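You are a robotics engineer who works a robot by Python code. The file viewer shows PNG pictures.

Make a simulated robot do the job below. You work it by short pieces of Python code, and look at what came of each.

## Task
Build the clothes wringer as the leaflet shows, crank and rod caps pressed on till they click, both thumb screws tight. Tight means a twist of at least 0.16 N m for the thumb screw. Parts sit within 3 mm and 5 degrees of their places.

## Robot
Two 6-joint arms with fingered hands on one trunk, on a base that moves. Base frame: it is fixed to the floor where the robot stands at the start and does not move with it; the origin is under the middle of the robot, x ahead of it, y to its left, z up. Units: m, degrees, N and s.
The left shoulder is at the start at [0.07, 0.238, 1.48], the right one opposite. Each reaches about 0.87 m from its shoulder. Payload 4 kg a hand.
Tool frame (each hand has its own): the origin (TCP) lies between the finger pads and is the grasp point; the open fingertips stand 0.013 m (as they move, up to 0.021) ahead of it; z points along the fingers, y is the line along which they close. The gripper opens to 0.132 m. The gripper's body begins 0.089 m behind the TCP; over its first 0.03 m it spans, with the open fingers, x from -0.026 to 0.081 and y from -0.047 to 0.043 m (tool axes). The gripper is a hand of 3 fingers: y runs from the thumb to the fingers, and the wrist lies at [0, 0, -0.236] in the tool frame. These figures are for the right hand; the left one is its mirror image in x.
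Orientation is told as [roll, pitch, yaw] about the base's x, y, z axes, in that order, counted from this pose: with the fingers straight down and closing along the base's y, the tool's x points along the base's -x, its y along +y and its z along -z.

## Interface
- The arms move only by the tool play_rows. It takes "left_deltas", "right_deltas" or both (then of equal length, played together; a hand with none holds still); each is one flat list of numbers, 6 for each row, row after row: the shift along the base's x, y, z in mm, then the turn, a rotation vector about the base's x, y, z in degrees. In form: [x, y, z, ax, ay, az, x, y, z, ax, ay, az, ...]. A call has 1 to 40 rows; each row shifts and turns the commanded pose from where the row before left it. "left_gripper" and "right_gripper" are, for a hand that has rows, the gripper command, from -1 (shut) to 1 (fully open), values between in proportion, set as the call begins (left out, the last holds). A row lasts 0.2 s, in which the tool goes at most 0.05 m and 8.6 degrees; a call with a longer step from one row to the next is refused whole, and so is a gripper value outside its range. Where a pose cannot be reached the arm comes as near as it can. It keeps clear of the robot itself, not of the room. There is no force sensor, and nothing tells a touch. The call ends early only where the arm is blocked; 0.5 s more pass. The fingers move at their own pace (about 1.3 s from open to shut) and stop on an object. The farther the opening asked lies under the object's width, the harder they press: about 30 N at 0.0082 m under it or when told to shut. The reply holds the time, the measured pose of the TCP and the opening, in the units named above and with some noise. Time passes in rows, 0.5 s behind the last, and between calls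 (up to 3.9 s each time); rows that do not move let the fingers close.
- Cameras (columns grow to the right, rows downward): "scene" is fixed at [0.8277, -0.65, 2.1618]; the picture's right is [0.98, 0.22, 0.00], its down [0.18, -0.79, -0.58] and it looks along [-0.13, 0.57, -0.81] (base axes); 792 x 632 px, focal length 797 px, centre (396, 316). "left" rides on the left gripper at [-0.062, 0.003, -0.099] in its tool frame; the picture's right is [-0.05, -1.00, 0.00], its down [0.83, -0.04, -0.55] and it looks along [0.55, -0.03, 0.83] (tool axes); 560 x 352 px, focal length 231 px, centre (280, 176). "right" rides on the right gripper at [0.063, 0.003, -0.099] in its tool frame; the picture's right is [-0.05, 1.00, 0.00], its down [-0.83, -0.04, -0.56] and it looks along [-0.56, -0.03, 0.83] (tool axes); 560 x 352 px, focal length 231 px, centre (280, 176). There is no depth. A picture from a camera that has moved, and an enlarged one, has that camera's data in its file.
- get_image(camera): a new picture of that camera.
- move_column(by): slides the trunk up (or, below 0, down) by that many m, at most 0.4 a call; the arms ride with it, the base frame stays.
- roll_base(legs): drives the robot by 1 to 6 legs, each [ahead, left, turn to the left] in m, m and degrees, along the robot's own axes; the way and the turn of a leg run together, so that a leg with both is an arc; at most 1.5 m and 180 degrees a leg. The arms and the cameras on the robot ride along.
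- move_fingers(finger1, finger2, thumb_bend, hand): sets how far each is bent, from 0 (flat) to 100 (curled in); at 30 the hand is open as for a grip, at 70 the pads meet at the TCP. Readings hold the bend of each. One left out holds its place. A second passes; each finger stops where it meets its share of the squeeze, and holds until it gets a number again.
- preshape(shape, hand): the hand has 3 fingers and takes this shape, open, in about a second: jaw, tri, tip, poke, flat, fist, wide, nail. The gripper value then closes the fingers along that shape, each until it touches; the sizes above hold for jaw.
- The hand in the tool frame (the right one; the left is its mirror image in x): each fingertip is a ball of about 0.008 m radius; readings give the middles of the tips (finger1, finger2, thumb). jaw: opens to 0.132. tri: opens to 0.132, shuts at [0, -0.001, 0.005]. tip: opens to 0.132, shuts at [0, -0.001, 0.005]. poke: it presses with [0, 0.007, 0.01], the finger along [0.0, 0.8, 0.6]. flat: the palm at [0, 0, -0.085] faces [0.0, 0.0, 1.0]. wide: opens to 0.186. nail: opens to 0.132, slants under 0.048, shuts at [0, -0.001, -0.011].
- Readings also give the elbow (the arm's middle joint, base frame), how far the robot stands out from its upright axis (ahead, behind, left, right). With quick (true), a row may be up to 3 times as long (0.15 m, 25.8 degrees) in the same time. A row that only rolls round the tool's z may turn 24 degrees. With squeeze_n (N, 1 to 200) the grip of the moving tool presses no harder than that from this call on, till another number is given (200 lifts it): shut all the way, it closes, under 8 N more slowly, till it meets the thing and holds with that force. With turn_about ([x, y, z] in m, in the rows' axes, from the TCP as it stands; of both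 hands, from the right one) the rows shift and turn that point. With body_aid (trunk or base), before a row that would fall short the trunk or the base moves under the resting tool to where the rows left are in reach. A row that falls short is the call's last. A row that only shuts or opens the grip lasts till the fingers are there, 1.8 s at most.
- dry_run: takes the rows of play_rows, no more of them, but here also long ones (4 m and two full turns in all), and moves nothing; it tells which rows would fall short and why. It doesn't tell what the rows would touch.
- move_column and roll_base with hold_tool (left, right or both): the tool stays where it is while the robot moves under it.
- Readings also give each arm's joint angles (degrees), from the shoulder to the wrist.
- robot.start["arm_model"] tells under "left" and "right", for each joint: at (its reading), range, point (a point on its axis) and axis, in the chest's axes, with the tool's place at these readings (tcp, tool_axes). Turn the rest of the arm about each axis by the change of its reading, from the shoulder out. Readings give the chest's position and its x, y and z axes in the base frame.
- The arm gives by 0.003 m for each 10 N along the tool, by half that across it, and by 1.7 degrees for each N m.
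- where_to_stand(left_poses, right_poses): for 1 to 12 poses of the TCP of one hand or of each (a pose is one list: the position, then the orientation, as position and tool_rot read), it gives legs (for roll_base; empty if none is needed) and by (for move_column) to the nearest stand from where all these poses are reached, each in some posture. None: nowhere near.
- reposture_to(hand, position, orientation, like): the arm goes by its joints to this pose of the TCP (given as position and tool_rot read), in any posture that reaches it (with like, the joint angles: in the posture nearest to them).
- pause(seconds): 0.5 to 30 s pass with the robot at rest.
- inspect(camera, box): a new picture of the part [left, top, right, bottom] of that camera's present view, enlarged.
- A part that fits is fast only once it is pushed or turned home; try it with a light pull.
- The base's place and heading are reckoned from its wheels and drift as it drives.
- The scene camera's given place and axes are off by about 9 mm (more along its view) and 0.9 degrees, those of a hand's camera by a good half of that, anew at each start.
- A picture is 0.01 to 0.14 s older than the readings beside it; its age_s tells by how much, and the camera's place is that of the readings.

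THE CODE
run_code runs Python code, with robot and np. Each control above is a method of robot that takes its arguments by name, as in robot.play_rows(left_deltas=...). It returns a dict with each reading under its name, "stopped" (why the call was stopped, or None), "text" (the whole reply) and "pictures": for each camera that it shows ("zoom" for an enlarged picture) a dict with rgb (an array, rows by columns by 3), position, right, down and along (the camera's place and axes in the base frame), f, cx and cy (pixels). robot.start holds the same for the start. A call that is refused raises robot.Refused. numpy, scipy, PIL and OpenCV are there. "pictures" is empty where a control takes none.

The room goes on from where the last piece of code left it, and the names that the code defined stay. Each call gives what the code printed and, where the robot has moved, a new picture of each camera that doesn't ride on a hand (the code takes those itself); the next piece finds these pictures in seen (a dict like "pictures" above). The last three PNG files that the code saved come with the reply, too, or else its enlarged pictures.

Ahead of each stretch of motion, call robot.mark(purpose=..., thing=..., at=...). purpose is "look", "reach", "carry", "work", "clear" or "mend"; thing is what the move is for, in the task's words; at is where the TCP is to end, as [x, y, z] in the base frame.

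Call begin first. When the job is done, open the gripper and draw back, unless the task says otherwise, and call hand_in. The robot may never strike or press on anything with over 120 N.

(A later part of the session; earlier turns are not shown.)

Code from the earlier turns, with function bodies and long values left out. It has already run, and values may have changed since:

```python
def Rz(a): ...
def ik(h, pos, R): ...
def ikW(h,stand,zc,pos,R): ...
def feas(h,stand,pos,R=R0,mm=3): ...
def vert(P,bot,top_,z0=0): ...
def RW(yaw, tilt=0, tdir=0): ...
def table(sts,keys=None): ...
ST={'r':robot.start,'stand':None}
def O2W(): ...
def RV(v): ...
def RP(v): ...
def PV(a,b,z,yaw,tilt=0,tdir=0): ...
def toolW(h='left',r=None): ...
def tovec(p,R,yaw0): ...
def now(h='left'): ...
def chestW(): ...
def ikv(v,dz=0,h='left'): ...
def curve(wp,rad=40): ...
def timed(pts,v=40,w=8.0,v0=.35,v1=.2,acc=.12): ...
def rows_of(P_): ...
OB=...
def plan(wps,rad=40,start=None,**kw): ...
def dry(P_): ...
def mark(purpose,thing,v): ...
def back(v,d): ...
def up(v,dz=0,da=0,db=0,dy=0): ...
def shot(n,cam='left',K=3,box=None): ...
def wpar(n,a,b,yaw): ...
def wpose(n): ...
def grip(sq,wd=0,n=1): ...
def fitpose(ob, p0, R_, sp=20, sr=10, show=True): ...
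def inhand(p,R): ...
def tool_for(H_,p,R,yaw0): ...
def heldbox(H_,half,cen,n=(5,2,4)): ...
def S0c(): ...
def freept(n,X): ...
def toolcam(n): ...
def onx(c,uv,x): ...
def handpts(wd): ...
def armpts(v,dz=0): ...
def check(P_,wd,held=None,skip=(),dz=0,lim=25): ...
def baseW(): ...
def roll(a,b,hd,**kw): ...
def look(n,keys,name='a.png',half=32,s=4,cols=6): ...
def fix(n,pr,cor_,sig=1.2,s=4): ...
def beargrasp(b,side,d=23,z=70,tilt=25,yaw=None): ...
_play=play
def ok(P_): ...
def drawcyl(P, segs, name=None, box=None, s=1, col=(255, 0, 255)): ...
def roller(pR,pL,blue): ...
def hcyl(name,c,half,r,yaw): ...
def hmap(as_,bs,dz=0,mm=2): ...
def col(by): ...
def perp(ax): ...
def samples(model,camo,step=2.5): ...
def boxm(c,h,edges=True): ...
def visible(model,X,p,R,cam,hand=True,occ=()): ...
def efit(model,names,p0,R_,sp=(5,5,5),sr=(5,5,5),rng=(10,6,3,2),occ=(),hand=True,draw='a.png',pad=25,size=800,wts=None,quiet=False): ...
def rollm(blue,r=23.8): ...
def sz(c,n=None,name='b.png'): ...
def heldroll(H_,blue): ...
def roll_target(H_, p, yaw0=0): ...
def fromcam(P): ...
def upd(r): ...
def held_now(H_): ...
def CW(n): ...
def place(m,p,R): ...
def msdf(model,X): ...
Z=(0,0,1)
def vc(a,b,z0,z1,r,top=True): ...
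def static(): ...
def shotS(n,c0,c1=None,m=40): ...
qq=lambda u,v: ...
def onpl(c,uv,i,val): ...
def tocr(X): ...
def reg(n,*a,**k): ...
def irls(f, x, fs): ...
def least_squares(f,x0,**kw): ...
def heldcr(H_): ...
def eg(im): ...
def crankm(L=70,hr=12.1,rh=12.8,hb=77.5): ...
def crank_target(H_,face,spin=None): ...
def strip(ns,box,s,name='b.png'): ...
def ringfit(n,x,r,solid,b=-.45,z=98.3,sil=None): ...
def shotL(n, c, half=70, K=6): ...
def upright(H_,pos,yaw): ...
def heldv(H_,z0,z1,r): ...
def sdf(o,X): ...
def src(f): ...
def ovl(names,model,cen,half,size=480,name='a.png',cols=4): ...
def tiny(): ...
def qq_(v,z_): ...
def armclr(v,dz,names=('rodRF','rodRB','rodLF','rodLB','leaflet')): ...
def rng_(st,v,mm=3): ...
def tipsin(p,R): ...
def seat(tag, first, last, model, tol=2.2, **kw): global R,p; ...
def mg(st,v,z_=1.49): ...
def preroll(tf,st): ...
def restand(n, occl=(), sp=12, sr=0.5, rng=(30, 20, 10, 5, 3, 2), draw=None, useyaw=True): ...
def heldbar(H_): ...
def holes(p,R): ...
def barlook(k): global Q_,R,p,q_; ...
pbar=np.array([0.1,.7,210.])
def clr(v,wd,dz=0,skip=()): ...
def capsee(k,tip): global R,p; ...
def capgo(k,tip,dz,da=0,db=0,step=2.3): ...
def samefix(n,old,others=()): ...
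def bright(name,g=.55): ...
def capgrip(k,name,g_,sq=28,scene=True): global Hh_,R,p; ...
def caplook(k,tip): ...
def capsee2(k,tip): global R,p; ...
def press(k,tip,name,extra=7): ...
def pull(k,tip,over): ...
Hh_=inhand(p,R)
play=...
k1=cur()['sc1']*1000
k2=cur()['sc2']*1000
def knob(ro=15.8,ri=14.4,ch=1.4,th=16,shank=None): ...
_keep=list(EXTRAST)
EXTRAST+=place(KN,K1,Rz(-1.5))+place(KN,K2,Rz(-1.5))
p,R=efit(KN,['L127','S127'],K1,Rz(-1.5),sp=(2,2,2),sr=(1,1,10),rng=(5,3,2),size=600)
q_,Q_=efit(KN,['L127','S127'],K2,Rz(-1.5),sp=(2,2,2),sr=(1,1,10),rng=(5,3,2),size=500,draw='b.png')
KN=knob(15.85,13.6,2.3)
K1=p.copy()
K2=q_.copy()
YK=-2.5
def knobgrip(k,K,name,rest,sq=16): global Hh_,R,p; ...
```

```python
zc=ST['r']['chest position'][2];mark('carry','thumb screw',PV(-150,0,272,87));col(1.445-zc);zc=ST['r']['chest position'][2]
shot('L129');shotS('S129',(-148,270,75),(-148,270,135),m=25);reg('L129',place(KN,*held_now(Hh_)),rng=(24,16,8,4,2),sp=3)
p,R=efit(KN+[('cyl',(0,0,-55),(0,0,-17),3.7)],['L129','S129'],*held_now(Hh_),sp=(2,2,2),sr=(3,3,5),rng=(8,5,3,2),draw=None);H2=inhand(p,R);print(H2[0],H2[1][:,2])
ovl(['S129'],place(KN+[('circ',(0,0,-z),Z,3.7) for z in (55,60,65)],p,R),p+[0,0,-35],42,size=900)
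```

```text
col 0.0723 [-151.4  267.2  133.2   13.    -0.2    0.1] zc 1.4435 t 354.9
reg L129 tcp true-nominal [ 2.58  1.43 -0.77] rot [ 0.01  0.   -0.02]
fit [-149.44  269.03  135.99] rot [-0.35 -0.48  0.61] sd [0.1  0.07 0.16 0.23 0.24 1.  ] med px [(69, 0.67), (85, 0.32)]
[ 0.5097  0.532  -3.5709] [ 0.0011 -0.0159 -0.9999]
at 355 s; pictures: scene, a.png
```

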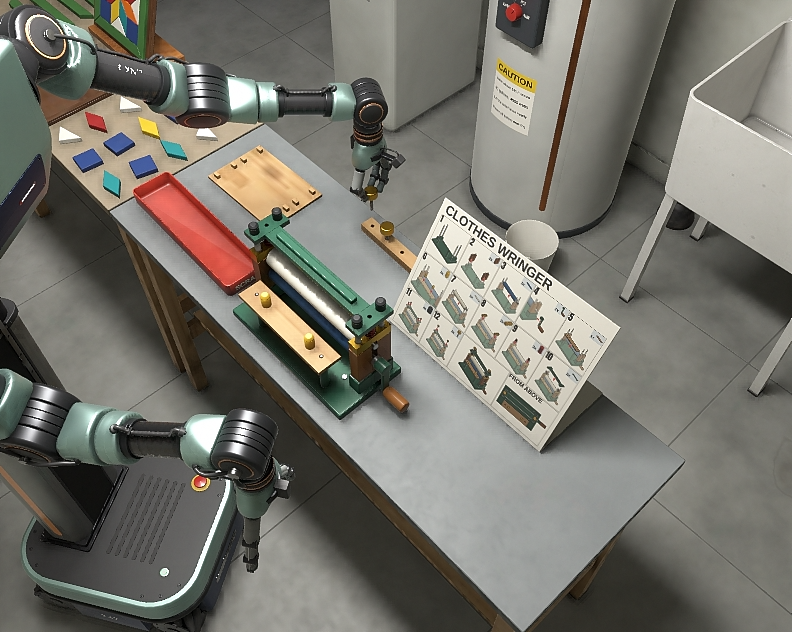

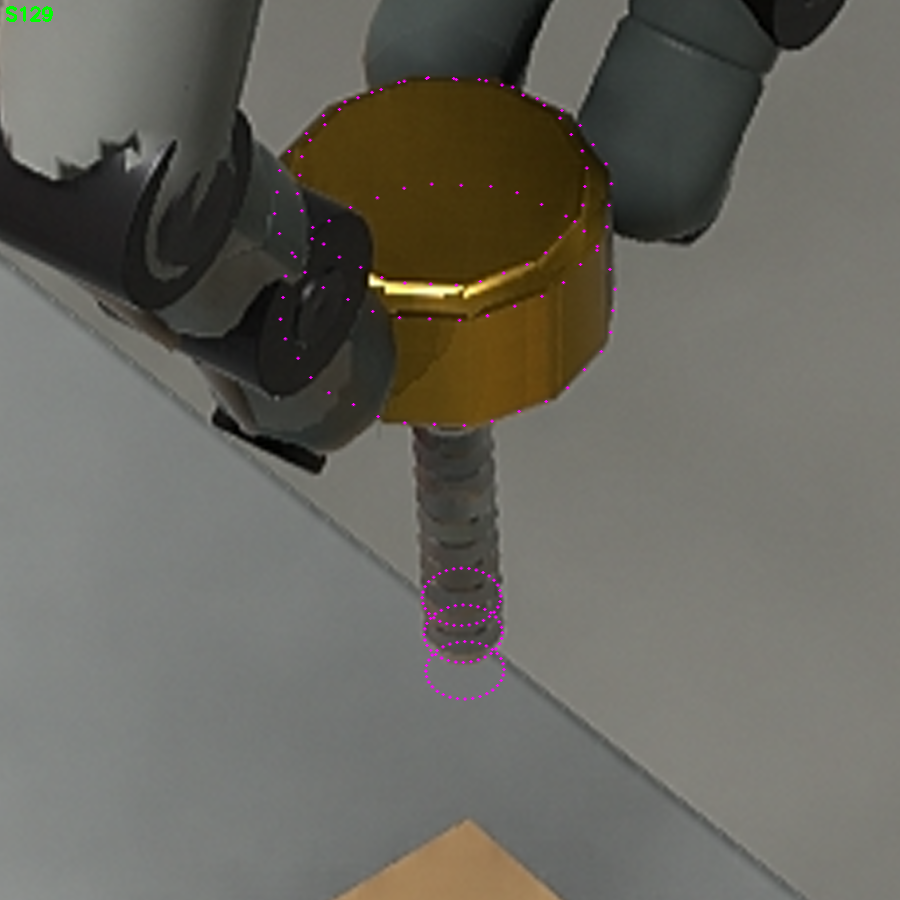

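```python
Hh_=H2;SL=62.;SCR=KN+[('cyl',(0,0,-59),(0,0,-17),3.7)]
def heldscrew(H_): 
    m=np.array([[0,0,-z,4] for z in (58,50,42,34,26)]+[[0,0,-8,16]],float);return np.c_[m[:,:3]@H_[1].T+H_[0],m[:,3]]
def screwpose(H_,tip,yaw): return upright(H_,np.array(tip,float)+[0,0,SL],yaw)
hoL=np.array([pbar[0]-150,pbar[1],222.]);hoR=np.array([pbar[0]+150,pbar[1],222.])
held=heldscrew(Hh_);t1=screwpose(Hh_,hoL+[0,0,6],76);print(t1,qq_(t1,zc),qq_(up(t1,-25),zc))
n0=now();P=plan([up(n0,55,db=-20,dy=8),PV(-148,130,290,45),PV(-149,45,318,66),up(t1,24,db=3),t1],rad=25,v1=.2);print(P.round(0));check(P,26,held)
def scrlook(k,ho,shank=True):
    global p,R
    shot('L%d'%k);shotS('S%d'%k,ho+[0,0,0],ho+[0,0,70],m=25)
    reg('L%d'%k,place(SCR,*held_now(Hh_)),rng=(22,14,8,4,2),sp=3);a,A=held_now(Hh_);print('held tip',(a-SL*A[:,2]-ho).round(2),A[:,2].round(3))
    p,R=efit(SCR,['L%d'%k,'S%d'%k],a,A,sp=(2,2,2),sr=(3,3,5),rng=(8,5,3,2),draw=None,quiet=True,occ=('barL','barR','capLF','capLB','capRF','capRB'));print('fit tip ',(p-SL*R[:,2]-ho).round(2),R[:,2].round(3),'top',p.round(1))
    ovl(['L%d'%k,'S%d'%k],place(KN+[('circ',(0,0,-60),Z,3.7)],p,R)+[('circ',ho,Z,4.35)],p+[0,0,-30],48,size=600)
if ok(P): play(P);scrlook(130,hoL)
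```

```text
[-149.2064    1.0482  286.4375   76.       -0.869     0.2841] ([-14.0, 62.0, 129.0, 60.0, -94.0, 166.0], 15) ([-15.0, 55.0, 126.0, 54.0, -96.0, 161.0], 18)
[[-149.  269.  132.   13.   -0.    0.]
 [-149.  263.  149.   15.   -0.    0.]
 [-149.  253.  173.   19.   -0.    0.]
 [-149.  233.  201.   24.   -0.    0.]
 [-149.  205.  225.   30.   -0.    0.]
 [-148.  176.  250.   36.   -0.    0.]
 [-148.  148.  274.   41.   -0.    0.]
 [-148.  117.  294.   48.   -0.    0.]
 [-149.   86.  304.   56.    0.    0.]
 [-149.   57.  314.   63.   -0.    0.]
 [-149.   33.  315.   69.   -0.    0.]
 [-149.   13.  310.   74.   -1.    0.]
 [-149.    3.  297.   76.   -1.    0.]
 [-149.    1.  286.   76.   -1.    0.]]
rows 13 clear {'capLB': (6, 11.3, 49), 'rodLB': (15, 11.7, 49), 'capLF': (15, 13.0, 50), 'barL': (6, 13.0, 49), 'rodLF': (19, 13.0, 49), 'barW': (17, 13.0, 49), 'spL': (22, 13.0, 49)} | joint margin 8.2 at 10 [-11.  72. 125.  69. -91. 158.] q7 [41, 120, 166]
at [-150.6    1.5  289.8   75.8   -0.5    0.8] err [-1.4  0.4  3.4 -0.2  0.3  0.5] grip 0.0233 t 358.0 zc 1.4442
reg L130 tcp true-nominal [-0.24 -0.1  -0.24] rot [ 0.01 -0.01  0.03]
held tip [-1.99 -0.22  9.18] [0.006 0.009 1.   ]
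fit tip  [-2.27 -0.49  7.78] [0.009 0.007 1.   ] top [-151.6    0.6  291.8]
at 358 s; pictures: scene, a.png
```

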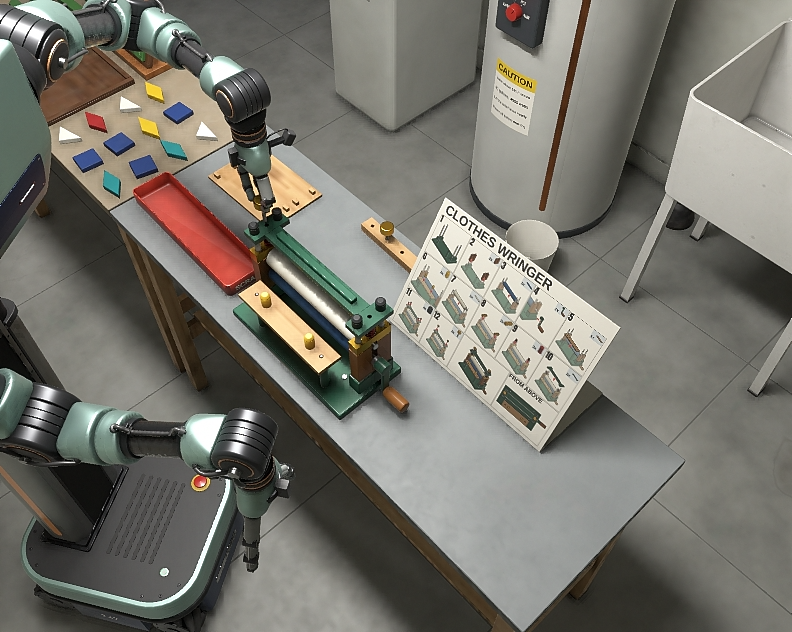

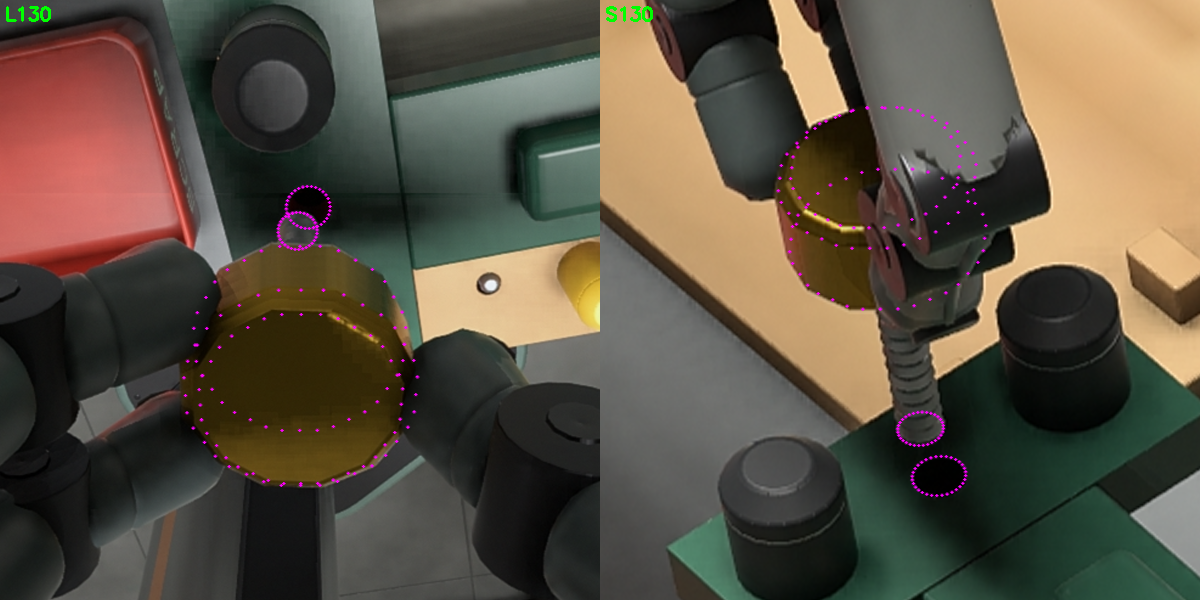

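```python
Hh_=inhand(p,R);n0=now();t1=screwpose(Hh_,hoL+[-.2,0,2.5],76)
P=np.linspace(n0,t1,3)
if ok(P): play(P);scrlook(131,hoL)
```

```text
at [-150.     2.   282.8   75.9   -1.     0.3] err [-0.7  0.6 -1.5 -0.1  0.1 -0.1] grip 0.0233 t 359.0 zc 1.4442
reg L131 tcp true-nominal [0.94 0.   1.09] rot [-0.01  0.   -0.  ]
held tip [-0.05  0.71  2.04] [ 0.002 -0.002  1.   ]
fit tip  [0.47 1.35 2.08] [-0.011 -0.006  1.   ] top [-150.1    1.7  286.1]
at 359 s; pictures: scene, a.png
```

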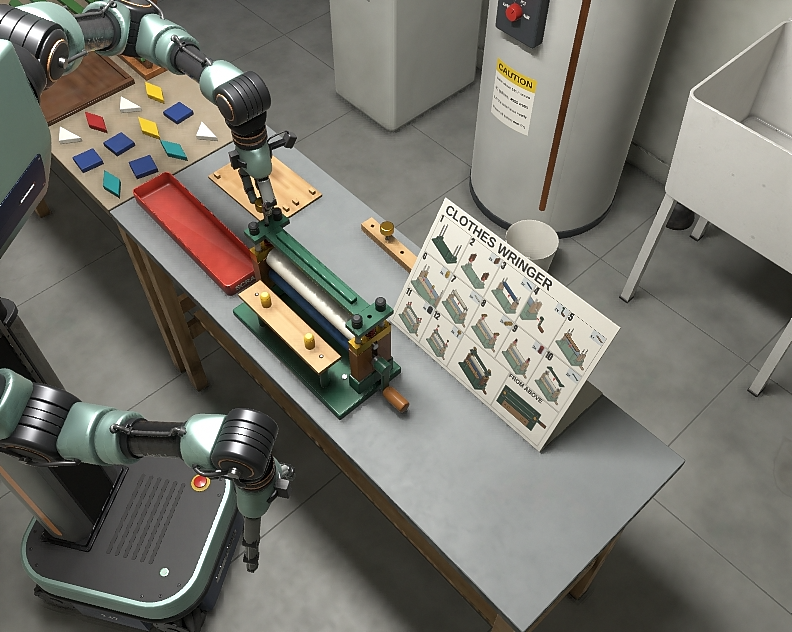

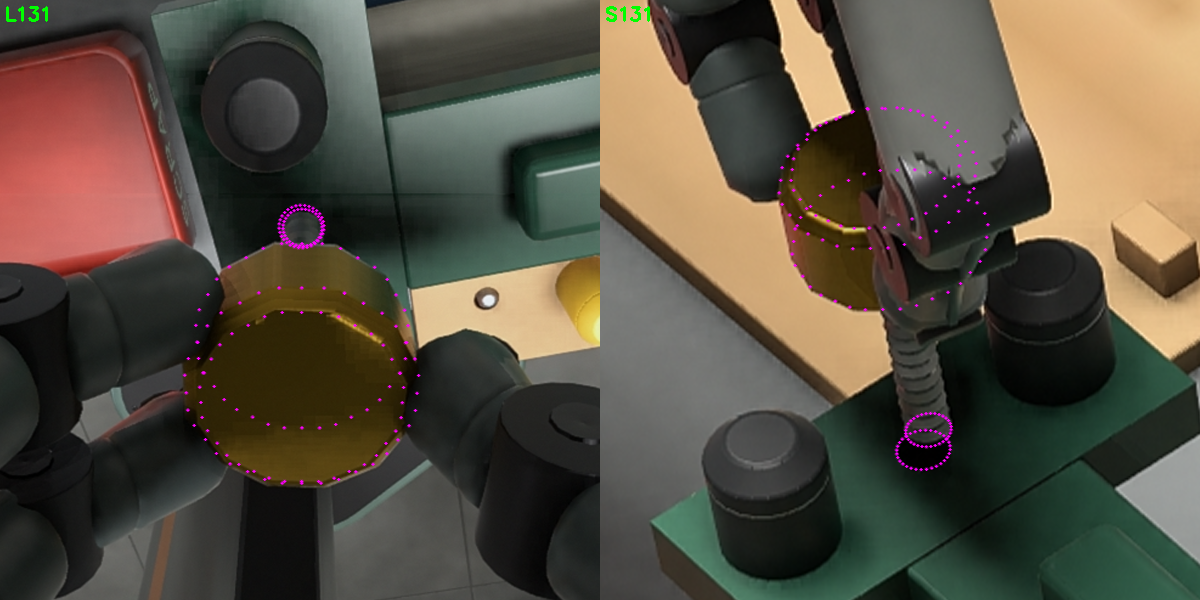

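```python
n0=now();P=np.array([n0]+[up(n0,-z,da=-.15,db=-.8) for z in (.8,2.8,4.8,6.8)])
zcmd=P[-1,2]
if ok(P): play(P);scrlook(132,hoL);print('short by',now()[2]-zcmd)
```

```text
at [-149.8   -0.4  278.6   75.7   -0.9    0.4] err [-0.5 -1.6  1.5 -0.2  0.1  0. ] grip 0.0232 t 360.2 zc 1.4442
reg L132 tcp true-nominal [ 0.61  1.52 -0.03] rot [-0.   -0.02  0.06]
held tip [-0.18 -0.25 -3.32] [ 0.003 -0.002  1.   ]
fit tip  [-0.06 -0.03 -2.52] [0.001 0.    1.   ] top [-149.9    0.7  281.5]
short by 1.4377414554539314
at 360 s; pictures: scene, a.png
```

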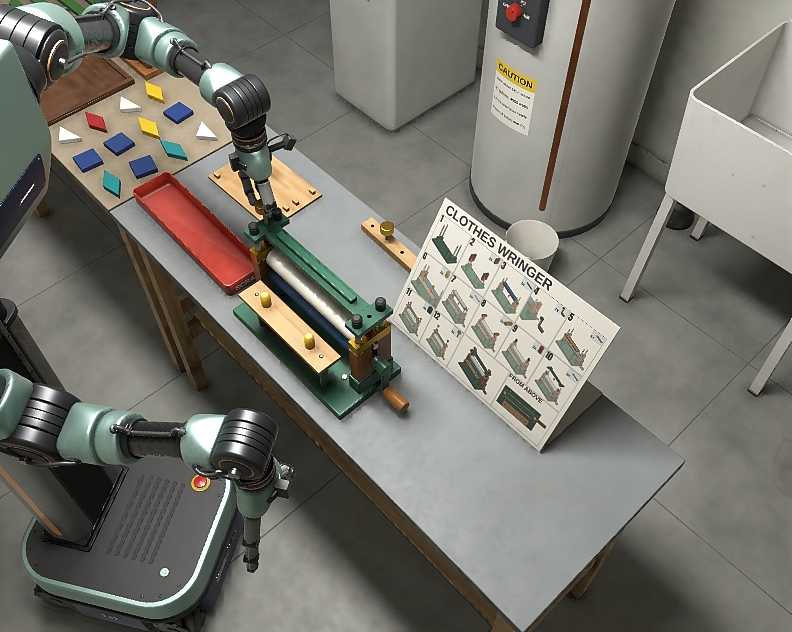

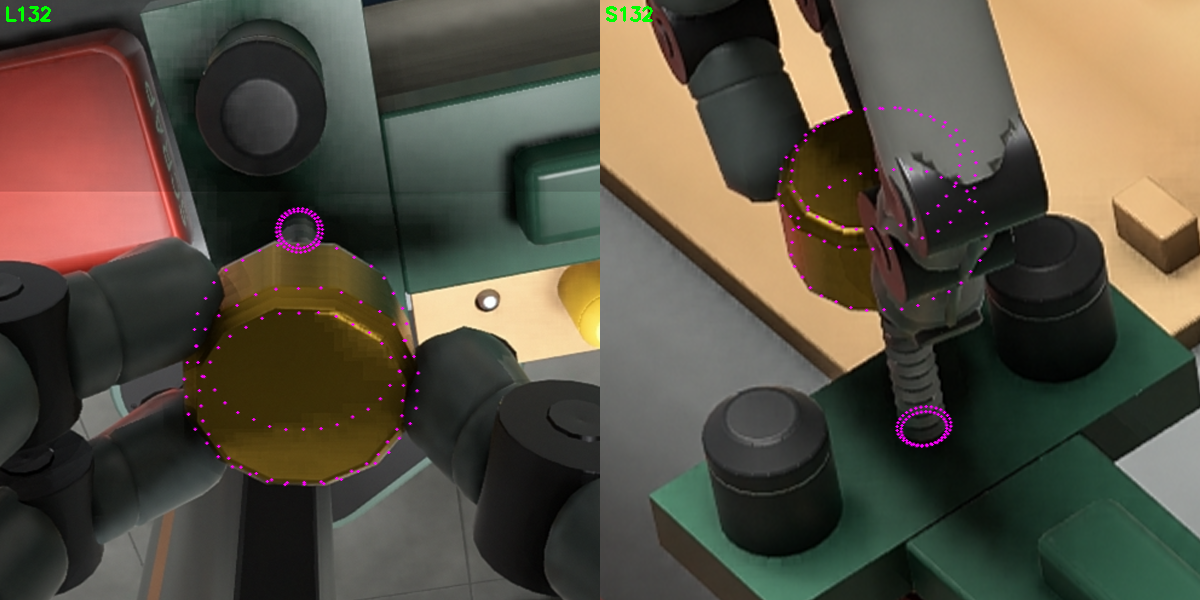

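```python
Hh_=inhand(p,R);n0=now();z1=n0[2];P=np.array([n0,up(n0,-1.5),up(n0,-3)]);zcmd-=3
play(P);scrlook(133,hoL);print('moved',now()[2]-z1,'short by',now()[2]-zcmd)
```

```text
at [-150.8    1.5  277.    75.8   -0.9    0.2] err [-1.7  0.4  1.4  0.  -0.  -0.2] grip 0.0238 t 360.9 zc 1.444
reg L133 tcp true-nominal [ 1.82 -0.57  0.89] rot [ 0.01 -0.01  0.04]
held tip [ 0.14 -0.05 -3.2 ] [ 0.    -0.003  1.   ]
fit tip  [ 0.08 -0.16 -2.5 ] [-0.002  0.003  1.   ] top [-149.9    0.7  281.5]
moved -0.6777786636819769 short by 3.7599627917719545
at 361 s; pictures: scene, a.png
```

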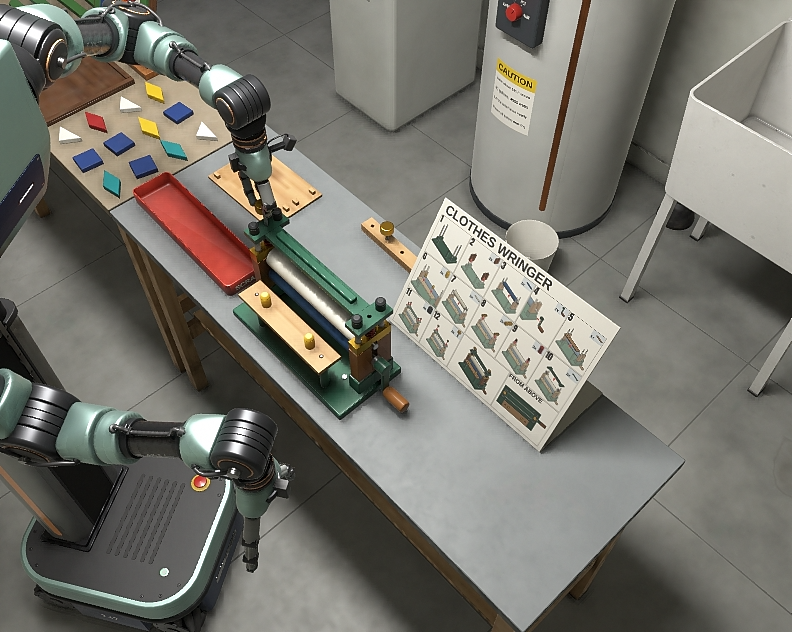

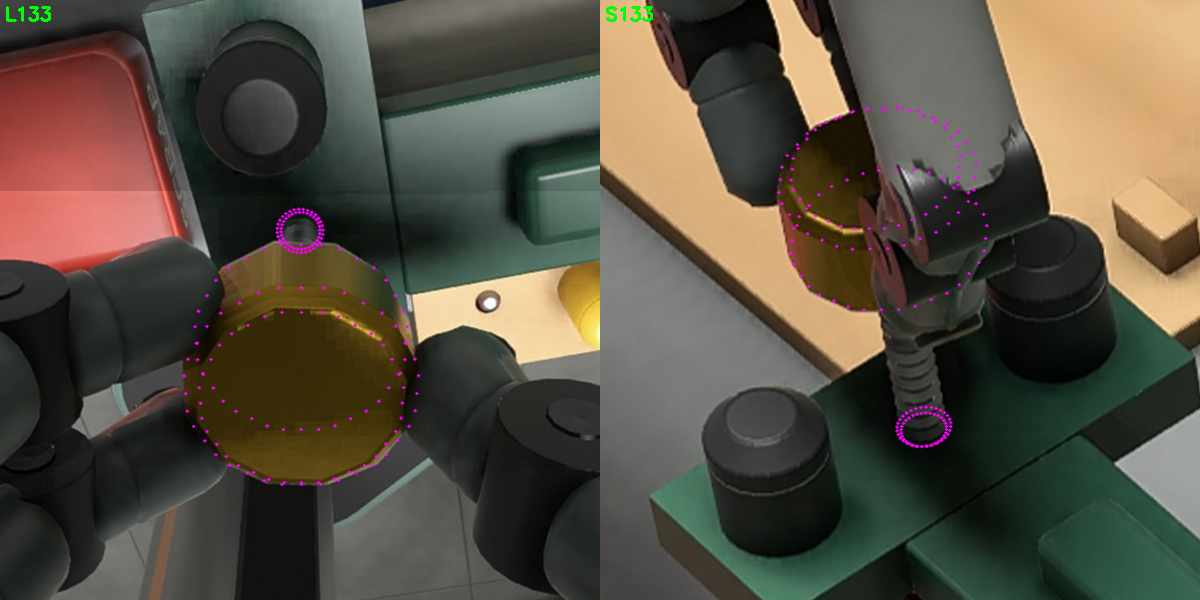

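```python
def spinrows(n0,deg,feed,h,step=22):
    # turn about the upright line through the point h (tool frame); the lean is taken out in the first row
    c=n0[:2]+(RP(n0)@np.r_[h[:2],0])[:2];sg=np.sign(deg);D=abs(deg)
    st=[min(7,D)];rest=D-st[0]
    if rest>0:
        tail=[min(12,rest)] if rest>20 else [];rest-=sum(tail);n=int(np.ceil(rest/step));st+=[rest/n]*n+tail
    P=[n0]
    for y in np.cumsum(st):
        v=np.r_[0,0,n0[2]-feed*y/D,n0[3]+sg*y,0,0];v[:2]=c-(RP(v)@np.r_[h[:2],0])[:2];P.append(v)
    return np.array(P)
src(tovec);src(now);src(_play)
Hh_=inhand(p,R);print(Hh_[0],ST['r']['left_joint angles'])
P=spinrows(now(),-120,0,Hh_[0]);print(P.round(1));print(np.array(rows_of(P)).reshape(-1,6).round(2));print(ok(P));tiny()
```

```text
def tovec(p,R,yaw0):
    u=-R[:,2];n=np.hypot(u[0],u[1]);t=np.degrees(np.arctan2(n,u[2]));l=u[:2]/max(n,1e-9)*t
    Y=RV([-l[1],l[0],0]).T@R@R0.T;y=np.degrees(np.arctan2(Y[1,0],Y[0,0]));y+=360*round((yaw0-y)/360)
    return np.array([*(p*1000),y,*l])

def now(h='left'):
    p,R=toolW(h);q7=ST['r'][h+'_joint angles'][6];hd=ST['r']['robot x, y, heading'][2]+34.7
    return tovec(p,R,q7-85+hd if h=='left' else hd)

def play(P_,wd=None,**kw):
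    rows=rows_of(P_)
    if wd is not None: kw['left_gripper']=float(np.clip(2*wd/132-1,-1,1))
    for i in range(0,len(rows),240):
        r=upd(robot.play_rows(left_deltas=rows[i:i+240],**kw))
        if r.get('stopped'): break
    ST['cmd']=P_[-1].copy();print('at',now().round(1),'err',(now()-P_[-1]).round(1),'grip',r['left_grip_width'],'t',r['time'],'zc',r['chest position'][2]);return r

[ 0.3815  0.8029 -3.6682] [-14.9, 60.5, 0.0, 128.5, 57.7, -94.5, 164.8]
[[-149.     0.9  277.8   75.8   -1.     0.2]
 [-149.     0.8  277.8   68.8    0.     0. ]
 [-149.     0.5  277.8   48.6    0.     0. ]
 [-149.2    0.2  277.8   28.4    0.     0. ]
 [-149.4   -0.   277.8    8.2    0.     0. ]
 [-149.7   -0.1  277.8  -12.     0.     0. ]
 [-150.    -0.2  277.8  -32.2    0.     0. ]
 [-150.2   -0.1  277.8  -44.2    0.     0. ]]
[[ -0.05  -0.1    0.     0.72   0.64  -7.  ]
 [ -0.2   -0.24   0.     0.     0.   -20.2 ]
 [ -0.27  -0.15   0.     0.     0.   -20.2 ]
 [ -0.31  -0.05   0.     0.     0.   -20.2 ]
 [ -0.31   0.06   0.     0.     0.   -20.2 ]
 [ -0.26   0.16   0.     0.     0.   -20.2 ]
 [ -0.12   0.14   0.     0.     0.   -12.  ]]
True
at 361 s; pictures: scene, a.png
```

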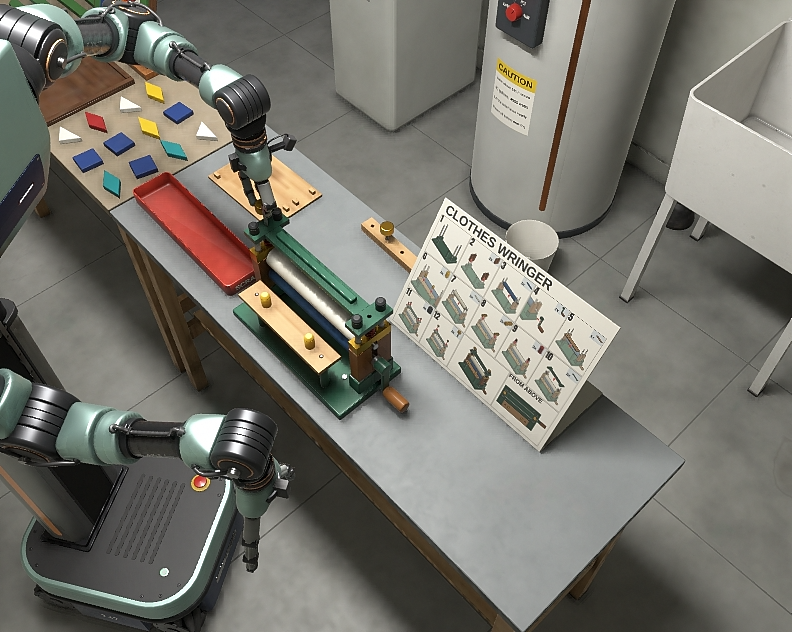

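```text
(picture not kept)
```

```python
mark('work','thumb screw',now())
P=spinrows(now(),-165,0,Hh_[0])
try:
    play(P);scrlook(134,hoL);print(now(),'short by',now()[2]-zcmd,inhand(p,R)[0],np.degrees(np.arctan2(*(Hh_[1].T@inhand(p,R)[1])[[1,0],0])))
except robot.Refused as e_: print(e_);tiny()
```

```text
at [-151.1   -0.2  276.2  -88.8    0.2   -0.3] err [-0.4 -0.6 -1.7  0.3  0.2 -0.3] grip 0.0239 t 363.0 zc 1.4442
reg L134 tcp true-nominal [-0.36 -0.56  1.37] rot [ 0.02 -0.09  0.02]
held tip [-0.06 -0.45 -2.8 ] [-0.012 -0.011  1.   ]
fit tip  [-0.94 -0.1  -2.68] [ 0.007 -0.011  1.   ] top [-150.4   -0.1  281.3]
[-151.4758   -0.7786  277.5198  -88.8253    0.1457   -0.37  ] short by 3.4369080894147714 [ 0.708   1.08   -3.7949] -0.06324599524701102
at 363 s; pictures: scene, a.png
```

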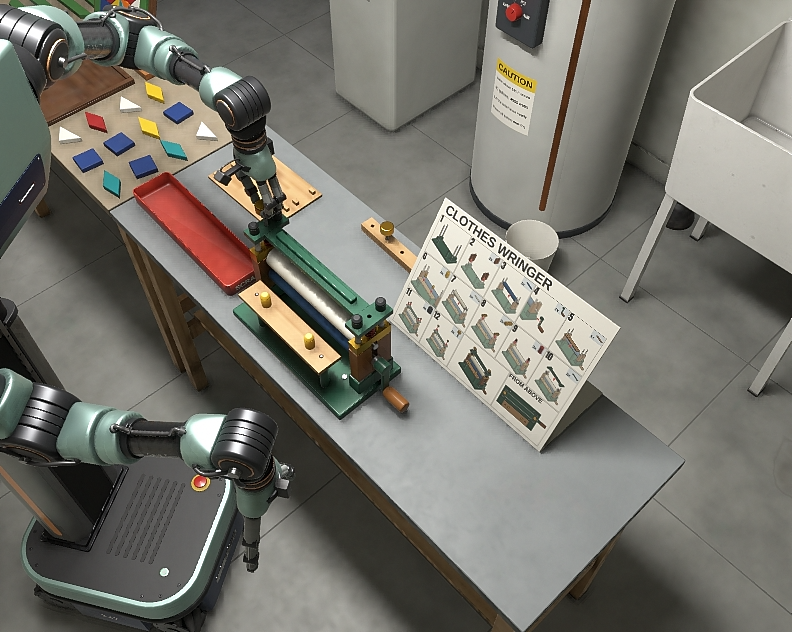

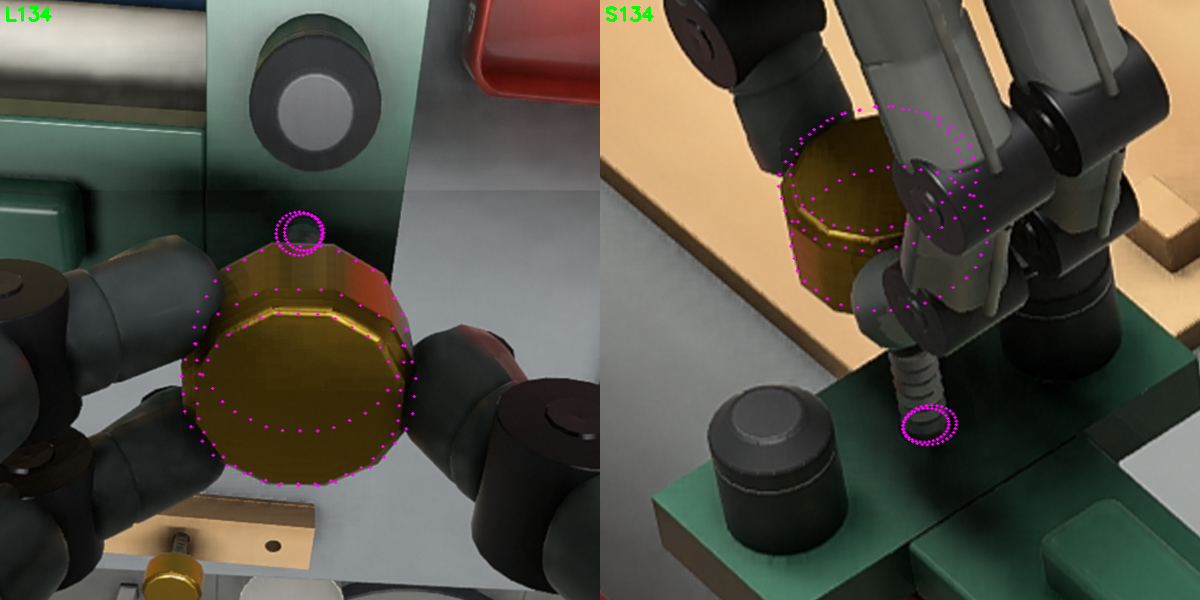

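```python
def knobz(k,ho,z0,yaws,draw=None):
    out=[]
    for y in yaws:
        q_,Q_=efit(KN,['S%d'%k],np.r_[ho[:2],z0],Rz(y),sp=(.15,.15,4),sr=(.2,.2,6),rng=(12,8,5,3,2),draw=None,quiet=True,occ=('capLF','capLB','capRF','capRB'))
        q_,Q_=efit(KN,['S%d'%k],q_,Q_,sp=(.15,.15,4),sr=(.2,.2,6),rng=(2,),draw=draw,size=500,pad=40);out.append((q_,np.degrees(np.arctan2(Q_[1,0],Q_[0,0]))))
    return out
y134=np.degrees(np.arctan2(R[1,0],R[0,0]))
print(knobz(133,hoL,281.5,[y134+165],'a.png'));print(knobz(134,hoL,280,[y134],'b.png'))
```

```text
fit [-150.03    0.45  281.49] rot [-0.02 -0.07  0.11] sd [0.44 0.27 0.53 0.55 0.57 2.72] med px [(42, 0.35)]
[(array([-150.0344,    0.4458,  281.487 ]), np.float64(62.27706777646187))]
fit [-150.28   -0.01  279.86] rot [ 0.   -0.09 -0.12] sd [0.44 0.27 0.56 0.56 0.64 2.97] med px [(27, 0.32)]
[(array([-150.2828,   -0.0077,  279.8649]), np.float64(-102.6852658493918))]
at 363 s; pictures: a.png, b.png
```

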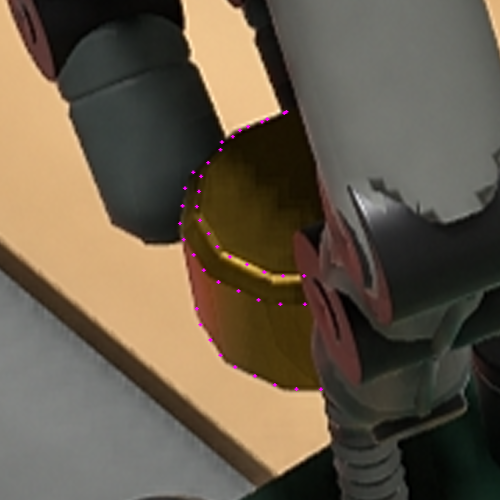

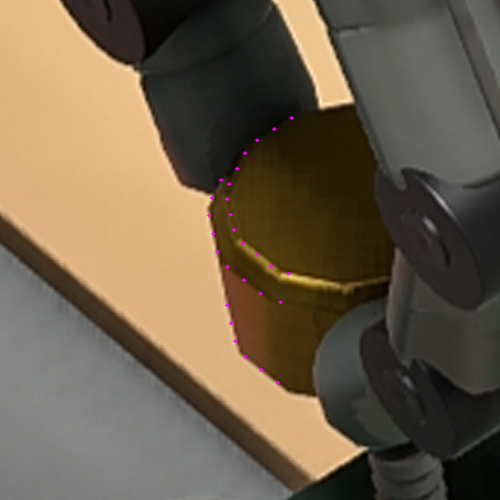

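```python
Hh_=inhand(p,R);q7=ST['r']['left_joint angles'][6];print(q7)
P=spinrows(now(),-(q7+165),1.0,Hh_[0]);zcmd-=1.0
if ok(P):
    play(P);scrlook(135,hoL);print(now(),'short by',now()[2]-zcmd,inhand(p,R)[0],np.degrees(np.arctan2(*(Hh_[1].T@inhand(p,R)[1])[[1,0],0])))
    print(knobz(135,hoL,279,[np.degrees(np.arctan2(R[1,0],R[0,0]))],'b.png'))
```

```text
-0.3
at [-149.2   -0.6  275.1 -253.6    0.3   -0.6] err [ 0.3 -1.5 -1.5 -0.   0.3 -0.6] grip 0.0238 t 365.3 zc 1.4435
reg L135 tcp true-nominal [0.01 1.91 0.2 ] rot [-0.05 -0.05 -0.06]
held tip [-0.11  0.01 -4.96] [-0.001 -0.006  1.   ]
fit tip  [ 0.01 -0.33 -5.67] [-0.006  0.003  1.   ] top [-150.2    0.6  278.3]
[-149.2321    1.345   275.2525 -253.6326    0.2739   -0.5316] short by 2.169571981780166 [ 0.4117  1.1942 -3.0827] -1.1417009739692567
fit [-150.09    0.26  278.58] rot [0.07 0.18 0.24] sd [0.44 0.27 0.52 0.49 0.48 2.26] med px [(64, 0.36)]
[(array([-150.0883,    0.2574,  278.5847]), np.float64(92.89312650907364))]
at 365 s; pictures: scene, a.png, b.png
```

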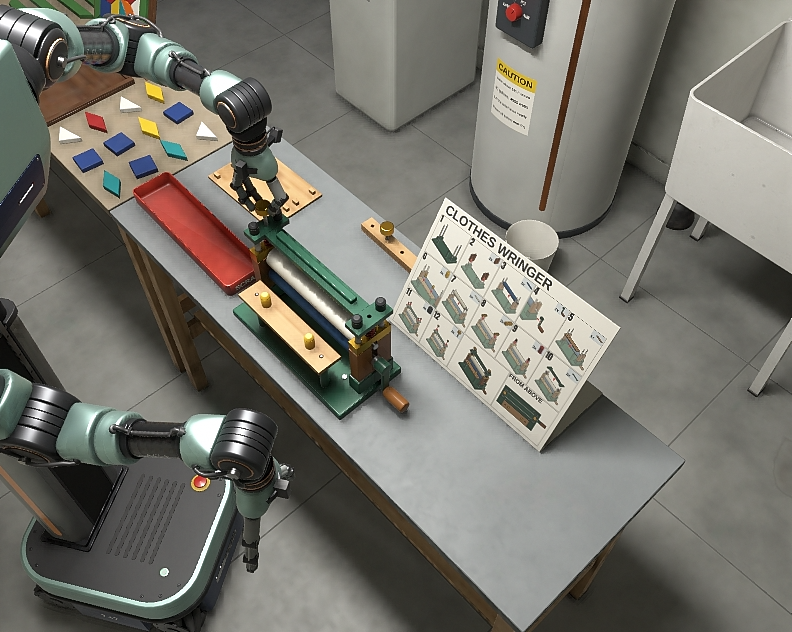

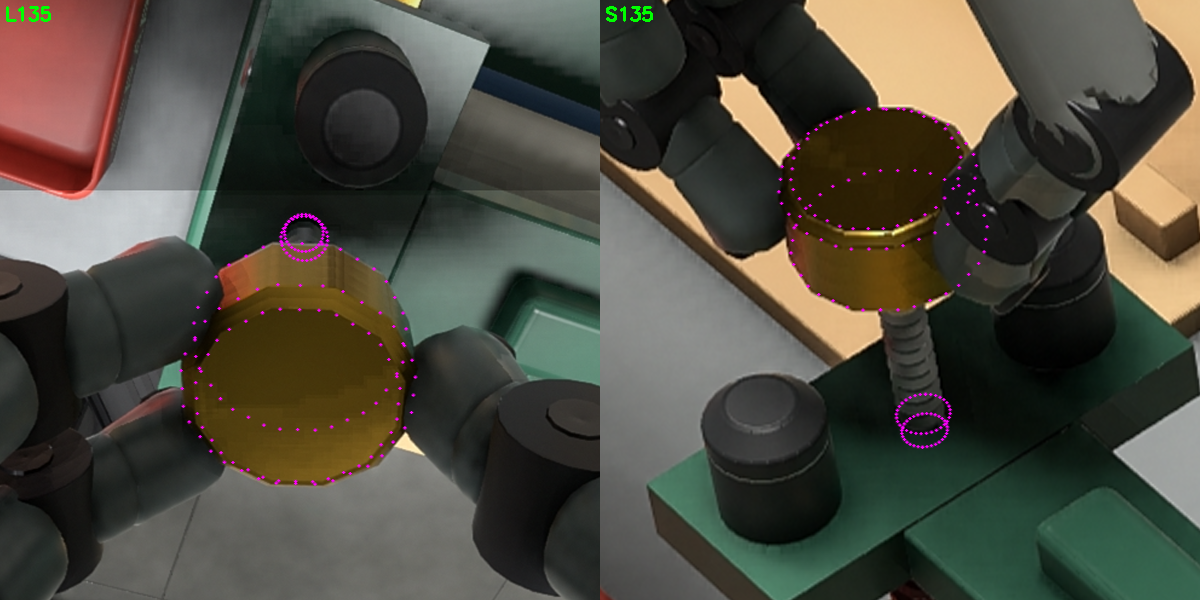

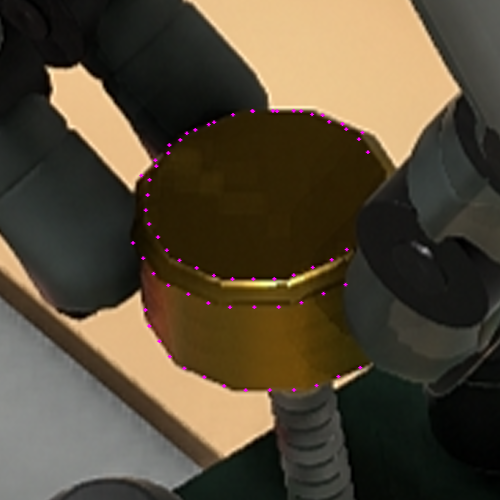

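```python
KS=dict(p=p.copy(),R=R.copy())
def rewind(k,ho,dz,deg=330):
    # open round the knob and wind the wrist back
    global p,R,Hh_
    n0=now();P=spinrows(n0,deg,-dz,Hh_[0],step=23.5)
    P=np.vstack([n0,P])
    if not ok(P): return False
    play(P,wd=43)
    shot('L%d'%k);shotS('S%d'%k,ho+[0,0,0],ho+[0,0,70],m=25)
    reg('L%d'%k,place(SCR,KS['p'],KS['R']),rng=(22,14,8,4,2),sp=3)
    p,R=efit(SCR,['L%d'%k,'S%d'%k],KS['p'],KS['R'],sp=(1,1,1.5),sr=(1,1,5),rng=(8,5,3,2),size=450,pad=60,occ=('barL','barR','capLF','capLB','capRF','capRB'))
    Hh_=inhand(p,R);KS.update(p=p.copy(),R=R.copy());ya=(now()[3]-np.degrees(np.arctan2(R[1,0],R[0,0])))%30
    print('in hand',Hh_[0].round(2),'facet phase',round(ya,1),'q7',ST['r']['left_joint angles'][6]);return True
Hh_=inhand(p,R);rewind(136,hoL,2.5)
```

```text
at [-149.9    0.1  278.3   76.5   -0.3    0.1] err [-0.9 -0.7  0.5  0.2 -0.3  0.1] grip 0.0425 t 369.9 zc 1.4443
reg L136 tcp true-nominal [ 0.77  1.18 -1.91] rot [-0.01  0.03 -0.05]
fit [-150.12    0.67  278.43] rot [-0.1   0.29 -0.19] sd [0.07 0.07 0.1  0.18 0.19 1.06] med px [(86, 1.23), (69, 0.46)]
in hand [ 0.8   0.78 -2.08] facet phase 14.0 q7 164.8
at 370 s; pictures: scene, a.png
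```

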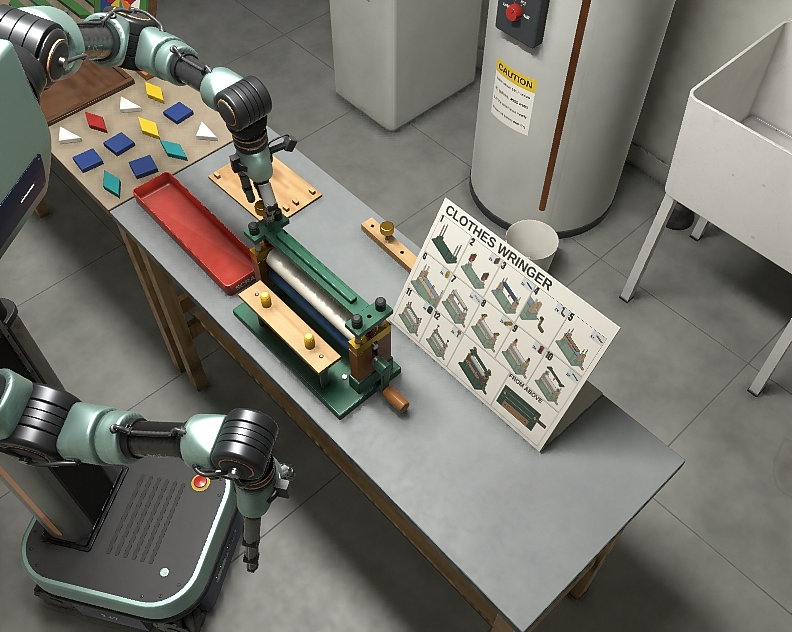

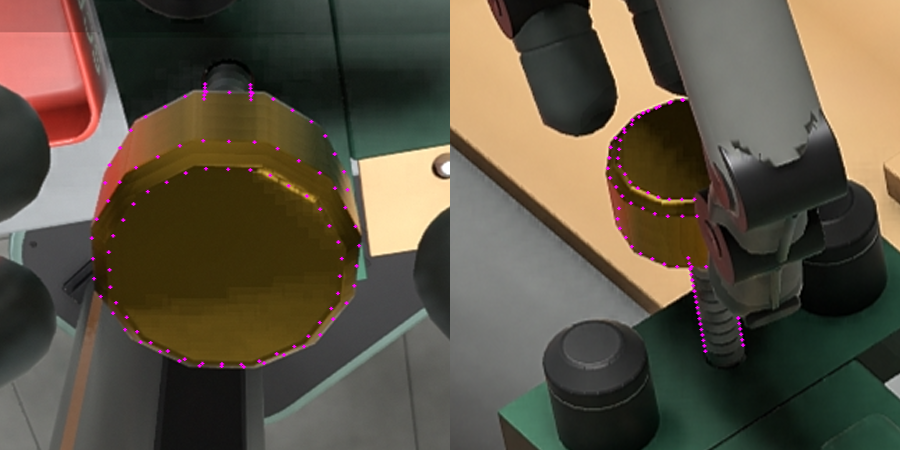

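```python
PITCH=3.5
def stroke(k,ho,deg,sq=None,feed=None):
    global p,R,Hh_
    if sq: 
        n0=now();grip(sq)
    else: n0=now()
    z0=KS['p'][2];y0=np.degrees(np.arctan2(KS['R'][1,0],KS['R'][0,0]))
    P=spinrows(n0,-deg,PITCH*deg/360 if feed is None else feed,np.array([.3,1.]))
    if not ok(P): return False
    play(P)
    pe=np.r_[KS['p'][:2],z0-PITCH*deg/360];Re=Rz(y0-deg)
    shot('L%d'%k);shotS('S%d'%k,ho+[0,0,0],ho+[0,0,70],m=25)
    reg('L%d'%k,place(SCR,pe,Re),rng=(22,14,8,4,2),sp=3)
    best=None
    p,R=efit(SCR,['L%d'%k,'S%d'%k],pe,Re,sp=(1,1,2),sr=(1,1,8),rng=(12,8,5,3,2),size=450,pad=60,occ=('barL','barR','capLF','capLB','capRF','capRB'))
    Hh_=inhand(p,R);KS.update(p=p.copy(),R=R.copy());ya=(now()[3]-np.degrees(np.arctan2(R[1,0],R[0,0])))%30
    print('top',p.round(2),'sank',round(z0-p[2],2),'in hand',Hh_[0].round(2),'facet phase',round(ya,1),'yaw err',round(now()[3]-P[-1,3],2),'q7',ST['r']['left_joint angles'][6],ST['r']['left_bend']);return True
stroke(137,hoL,330,16)
```

```text
grip 0.0246 [63.0, 63.0, 62.0] [[-0.0123, 0.0191, 0.0049], [0.0126, 0.019, 0.0053], [0.0002, -0.0208, 0.0037]] t 371.2 [-149.2    1.2  277.1   76.2   -0.2    0. ]
at [-150.4    1.8  273.3 -254.     0.3    0.2] err [-1.1 -0.   0.2 -0.4  0.3  0.2] grip 0.0241 t 375.2 zc 1.4444
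reg L137 tcp true-nominal [ 1.02  0.17 -0.18] rot [-0.03 -0.05 -0.01]
fit [-150.23    0.89  275.58] rot [-0.25 -0.65  0.4 ] sd [0.06 0.07 0.09 0.21 0.26 1.08] med px [(72, 0.7), (93, 0.51)]
top [-150.23    0.89  275.58] sank 2.85 in hand [ 0.78  1.06 -2.44] facet phase 13.1 yaw err -0.45 q7 -167.0 [63.0, 63.0, 62.0]
at 375 s; pictures: scene, a.png
```

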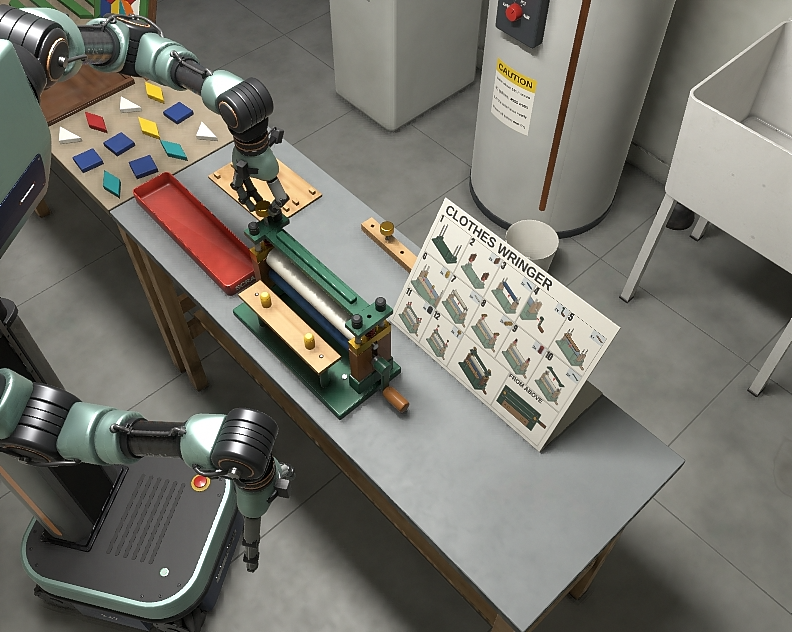

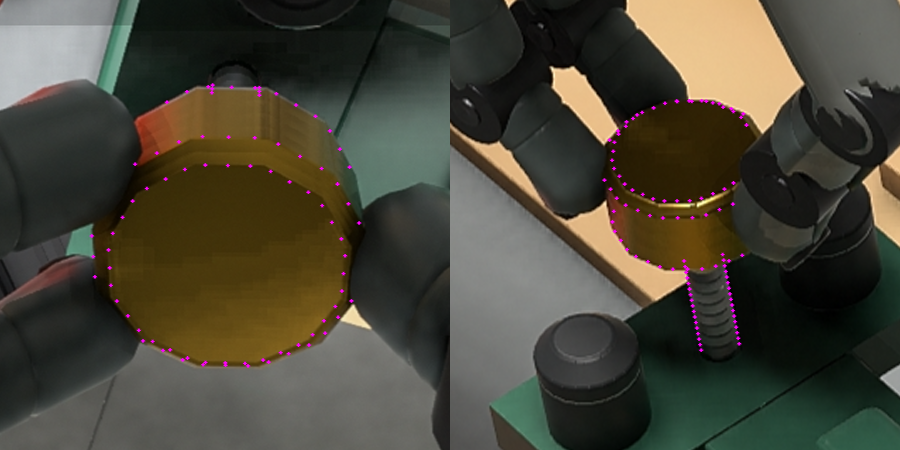

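```python
PITCH=3.2
def cycle(k,ho,deg=330,sq=16,hz=-2.4):
    dz=Hh_[0][2]-hz
    if not rewind(k,ho,float(np.clip(-dz,-2,2))): return False
    if abs(Hh_[0][0]-.3)>1.8 or abs(Hh_[0][1]-1)>2 or abs(Hh_[0][2]-hz)>2: print('off centre');return False
    return stroke(k+1,ho,deg,sq)
if cycle(138,hoL): cycle(140,hoL)
```

```text
at [-149.9    1.7  271.9   76.1   -0.2    0.1] err [-0.9  0.3 -1.3  0.1 -0.2  0.1] grip 0.0431 t 380.0 zc 1.4443
reg L138 tcp true-nominal [0.7  0.29 0.31] rot [-0.01 -0.01 -0.01]
fit [-149.95    0.86  275.84] rot [-0.09  0.54  0.13] sd [0.07 0.07 0.1  0.22 0.31 1.03] med px [(82, 0.89), (67, 0.31)]
in hand [ 1.31  0.47 -3.68] facet phase 13.1 q7 163.5
grip 0.0246 [63.0, 63.0, 62.0] [[-0.0119, 0.0197, 0.0056], [0.0118, 0.0199, 0.0046], [-0.0002, -0.0211, 0.0032]] t 381.5 [-149.6    1.8  271.6   76.1   -0.2    0.2]
at [-150.3    0.9  268.7 -254.1   -0.    -0.1] err [-0.9 -1.7 -0.5 -0.2 -0.  -0.1] grip 0.0241 t 385.4 zc 1.4443
reg L139 tcp true-nominal [0.69 1.16 0.97] rot [-0.02 -0.05  0.03]
fit [-150.05    0.29  272.85] rot [-0.29  0.46 -0.09] sd [0.07 0.06 0.09 0.23 0.38 1.05] med px [(62, 0.66), (88, 0.6)]
top [-150.05    0.29  272.85] sank 3.0 in hand [ 1.55  0.92 -3.18] facet phase 13.0 yaw err -0.16 q7 -167.0 [63.0, 63.0, 62.0]
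at [-148.8    0.7  271.2   76.2    0.1   -0.1] err [ 0.  -0.9  0.7  0.2  0.1 -0.1] grip 0.0427 t 390.1 zc 1.4443
reg L140 tcp true-nominal [ 0.94  0.35 -0.34] rot [-0.02  0.01 -0.04]
fit [-150.2     0.21  272.8 ] rot [-0.09 -0.32  0.15] sd [0.09 0.07 0.11 0.25 0.37 1.17] med px [(74, 1.4), (61, 0.42)]
in hand [ 1.39  2.12 -1.98] facet phase 13.0 q7 162.7
grip 0.0249 [63.0, 63.0, 63.0] [[-0.0119, 0.0205, 0.0053], [0.0117, 0.0196, 0.0049], [-0.0007, -0.0199, 0.004]] t 391.6 [-148.6   -0.3  269.7   76.     0.1   -0. ]
at [-149.9    2.1  266.4 -253.7    0.1    0. ] err [-1.9  0.5 -1.5  0.1  0.1  0. ] grip 0.0244 t 395.8 zc 1.4443
reg L141 tcp true-nominal [0.22 0.78 1.4 ] rot [-0.02 -0.03  0.  ]
fit [-150.61    0.58  270.04] rot [-0.15  0.51  1.91] sd [0.08 0.07 0.09 0.25 0.4  1.16] med px [(55, 0.64), (82, 0.53)]
top [-150.61    0.58  270.04] sank 2.76 in hand [ 1.91  1.55 -2.22] facet phase 11.2 yaw err 0.14 q7 -167.5 [63.0, 63.0, 63.0]
at 396 s; pictures: scene, a.png
```

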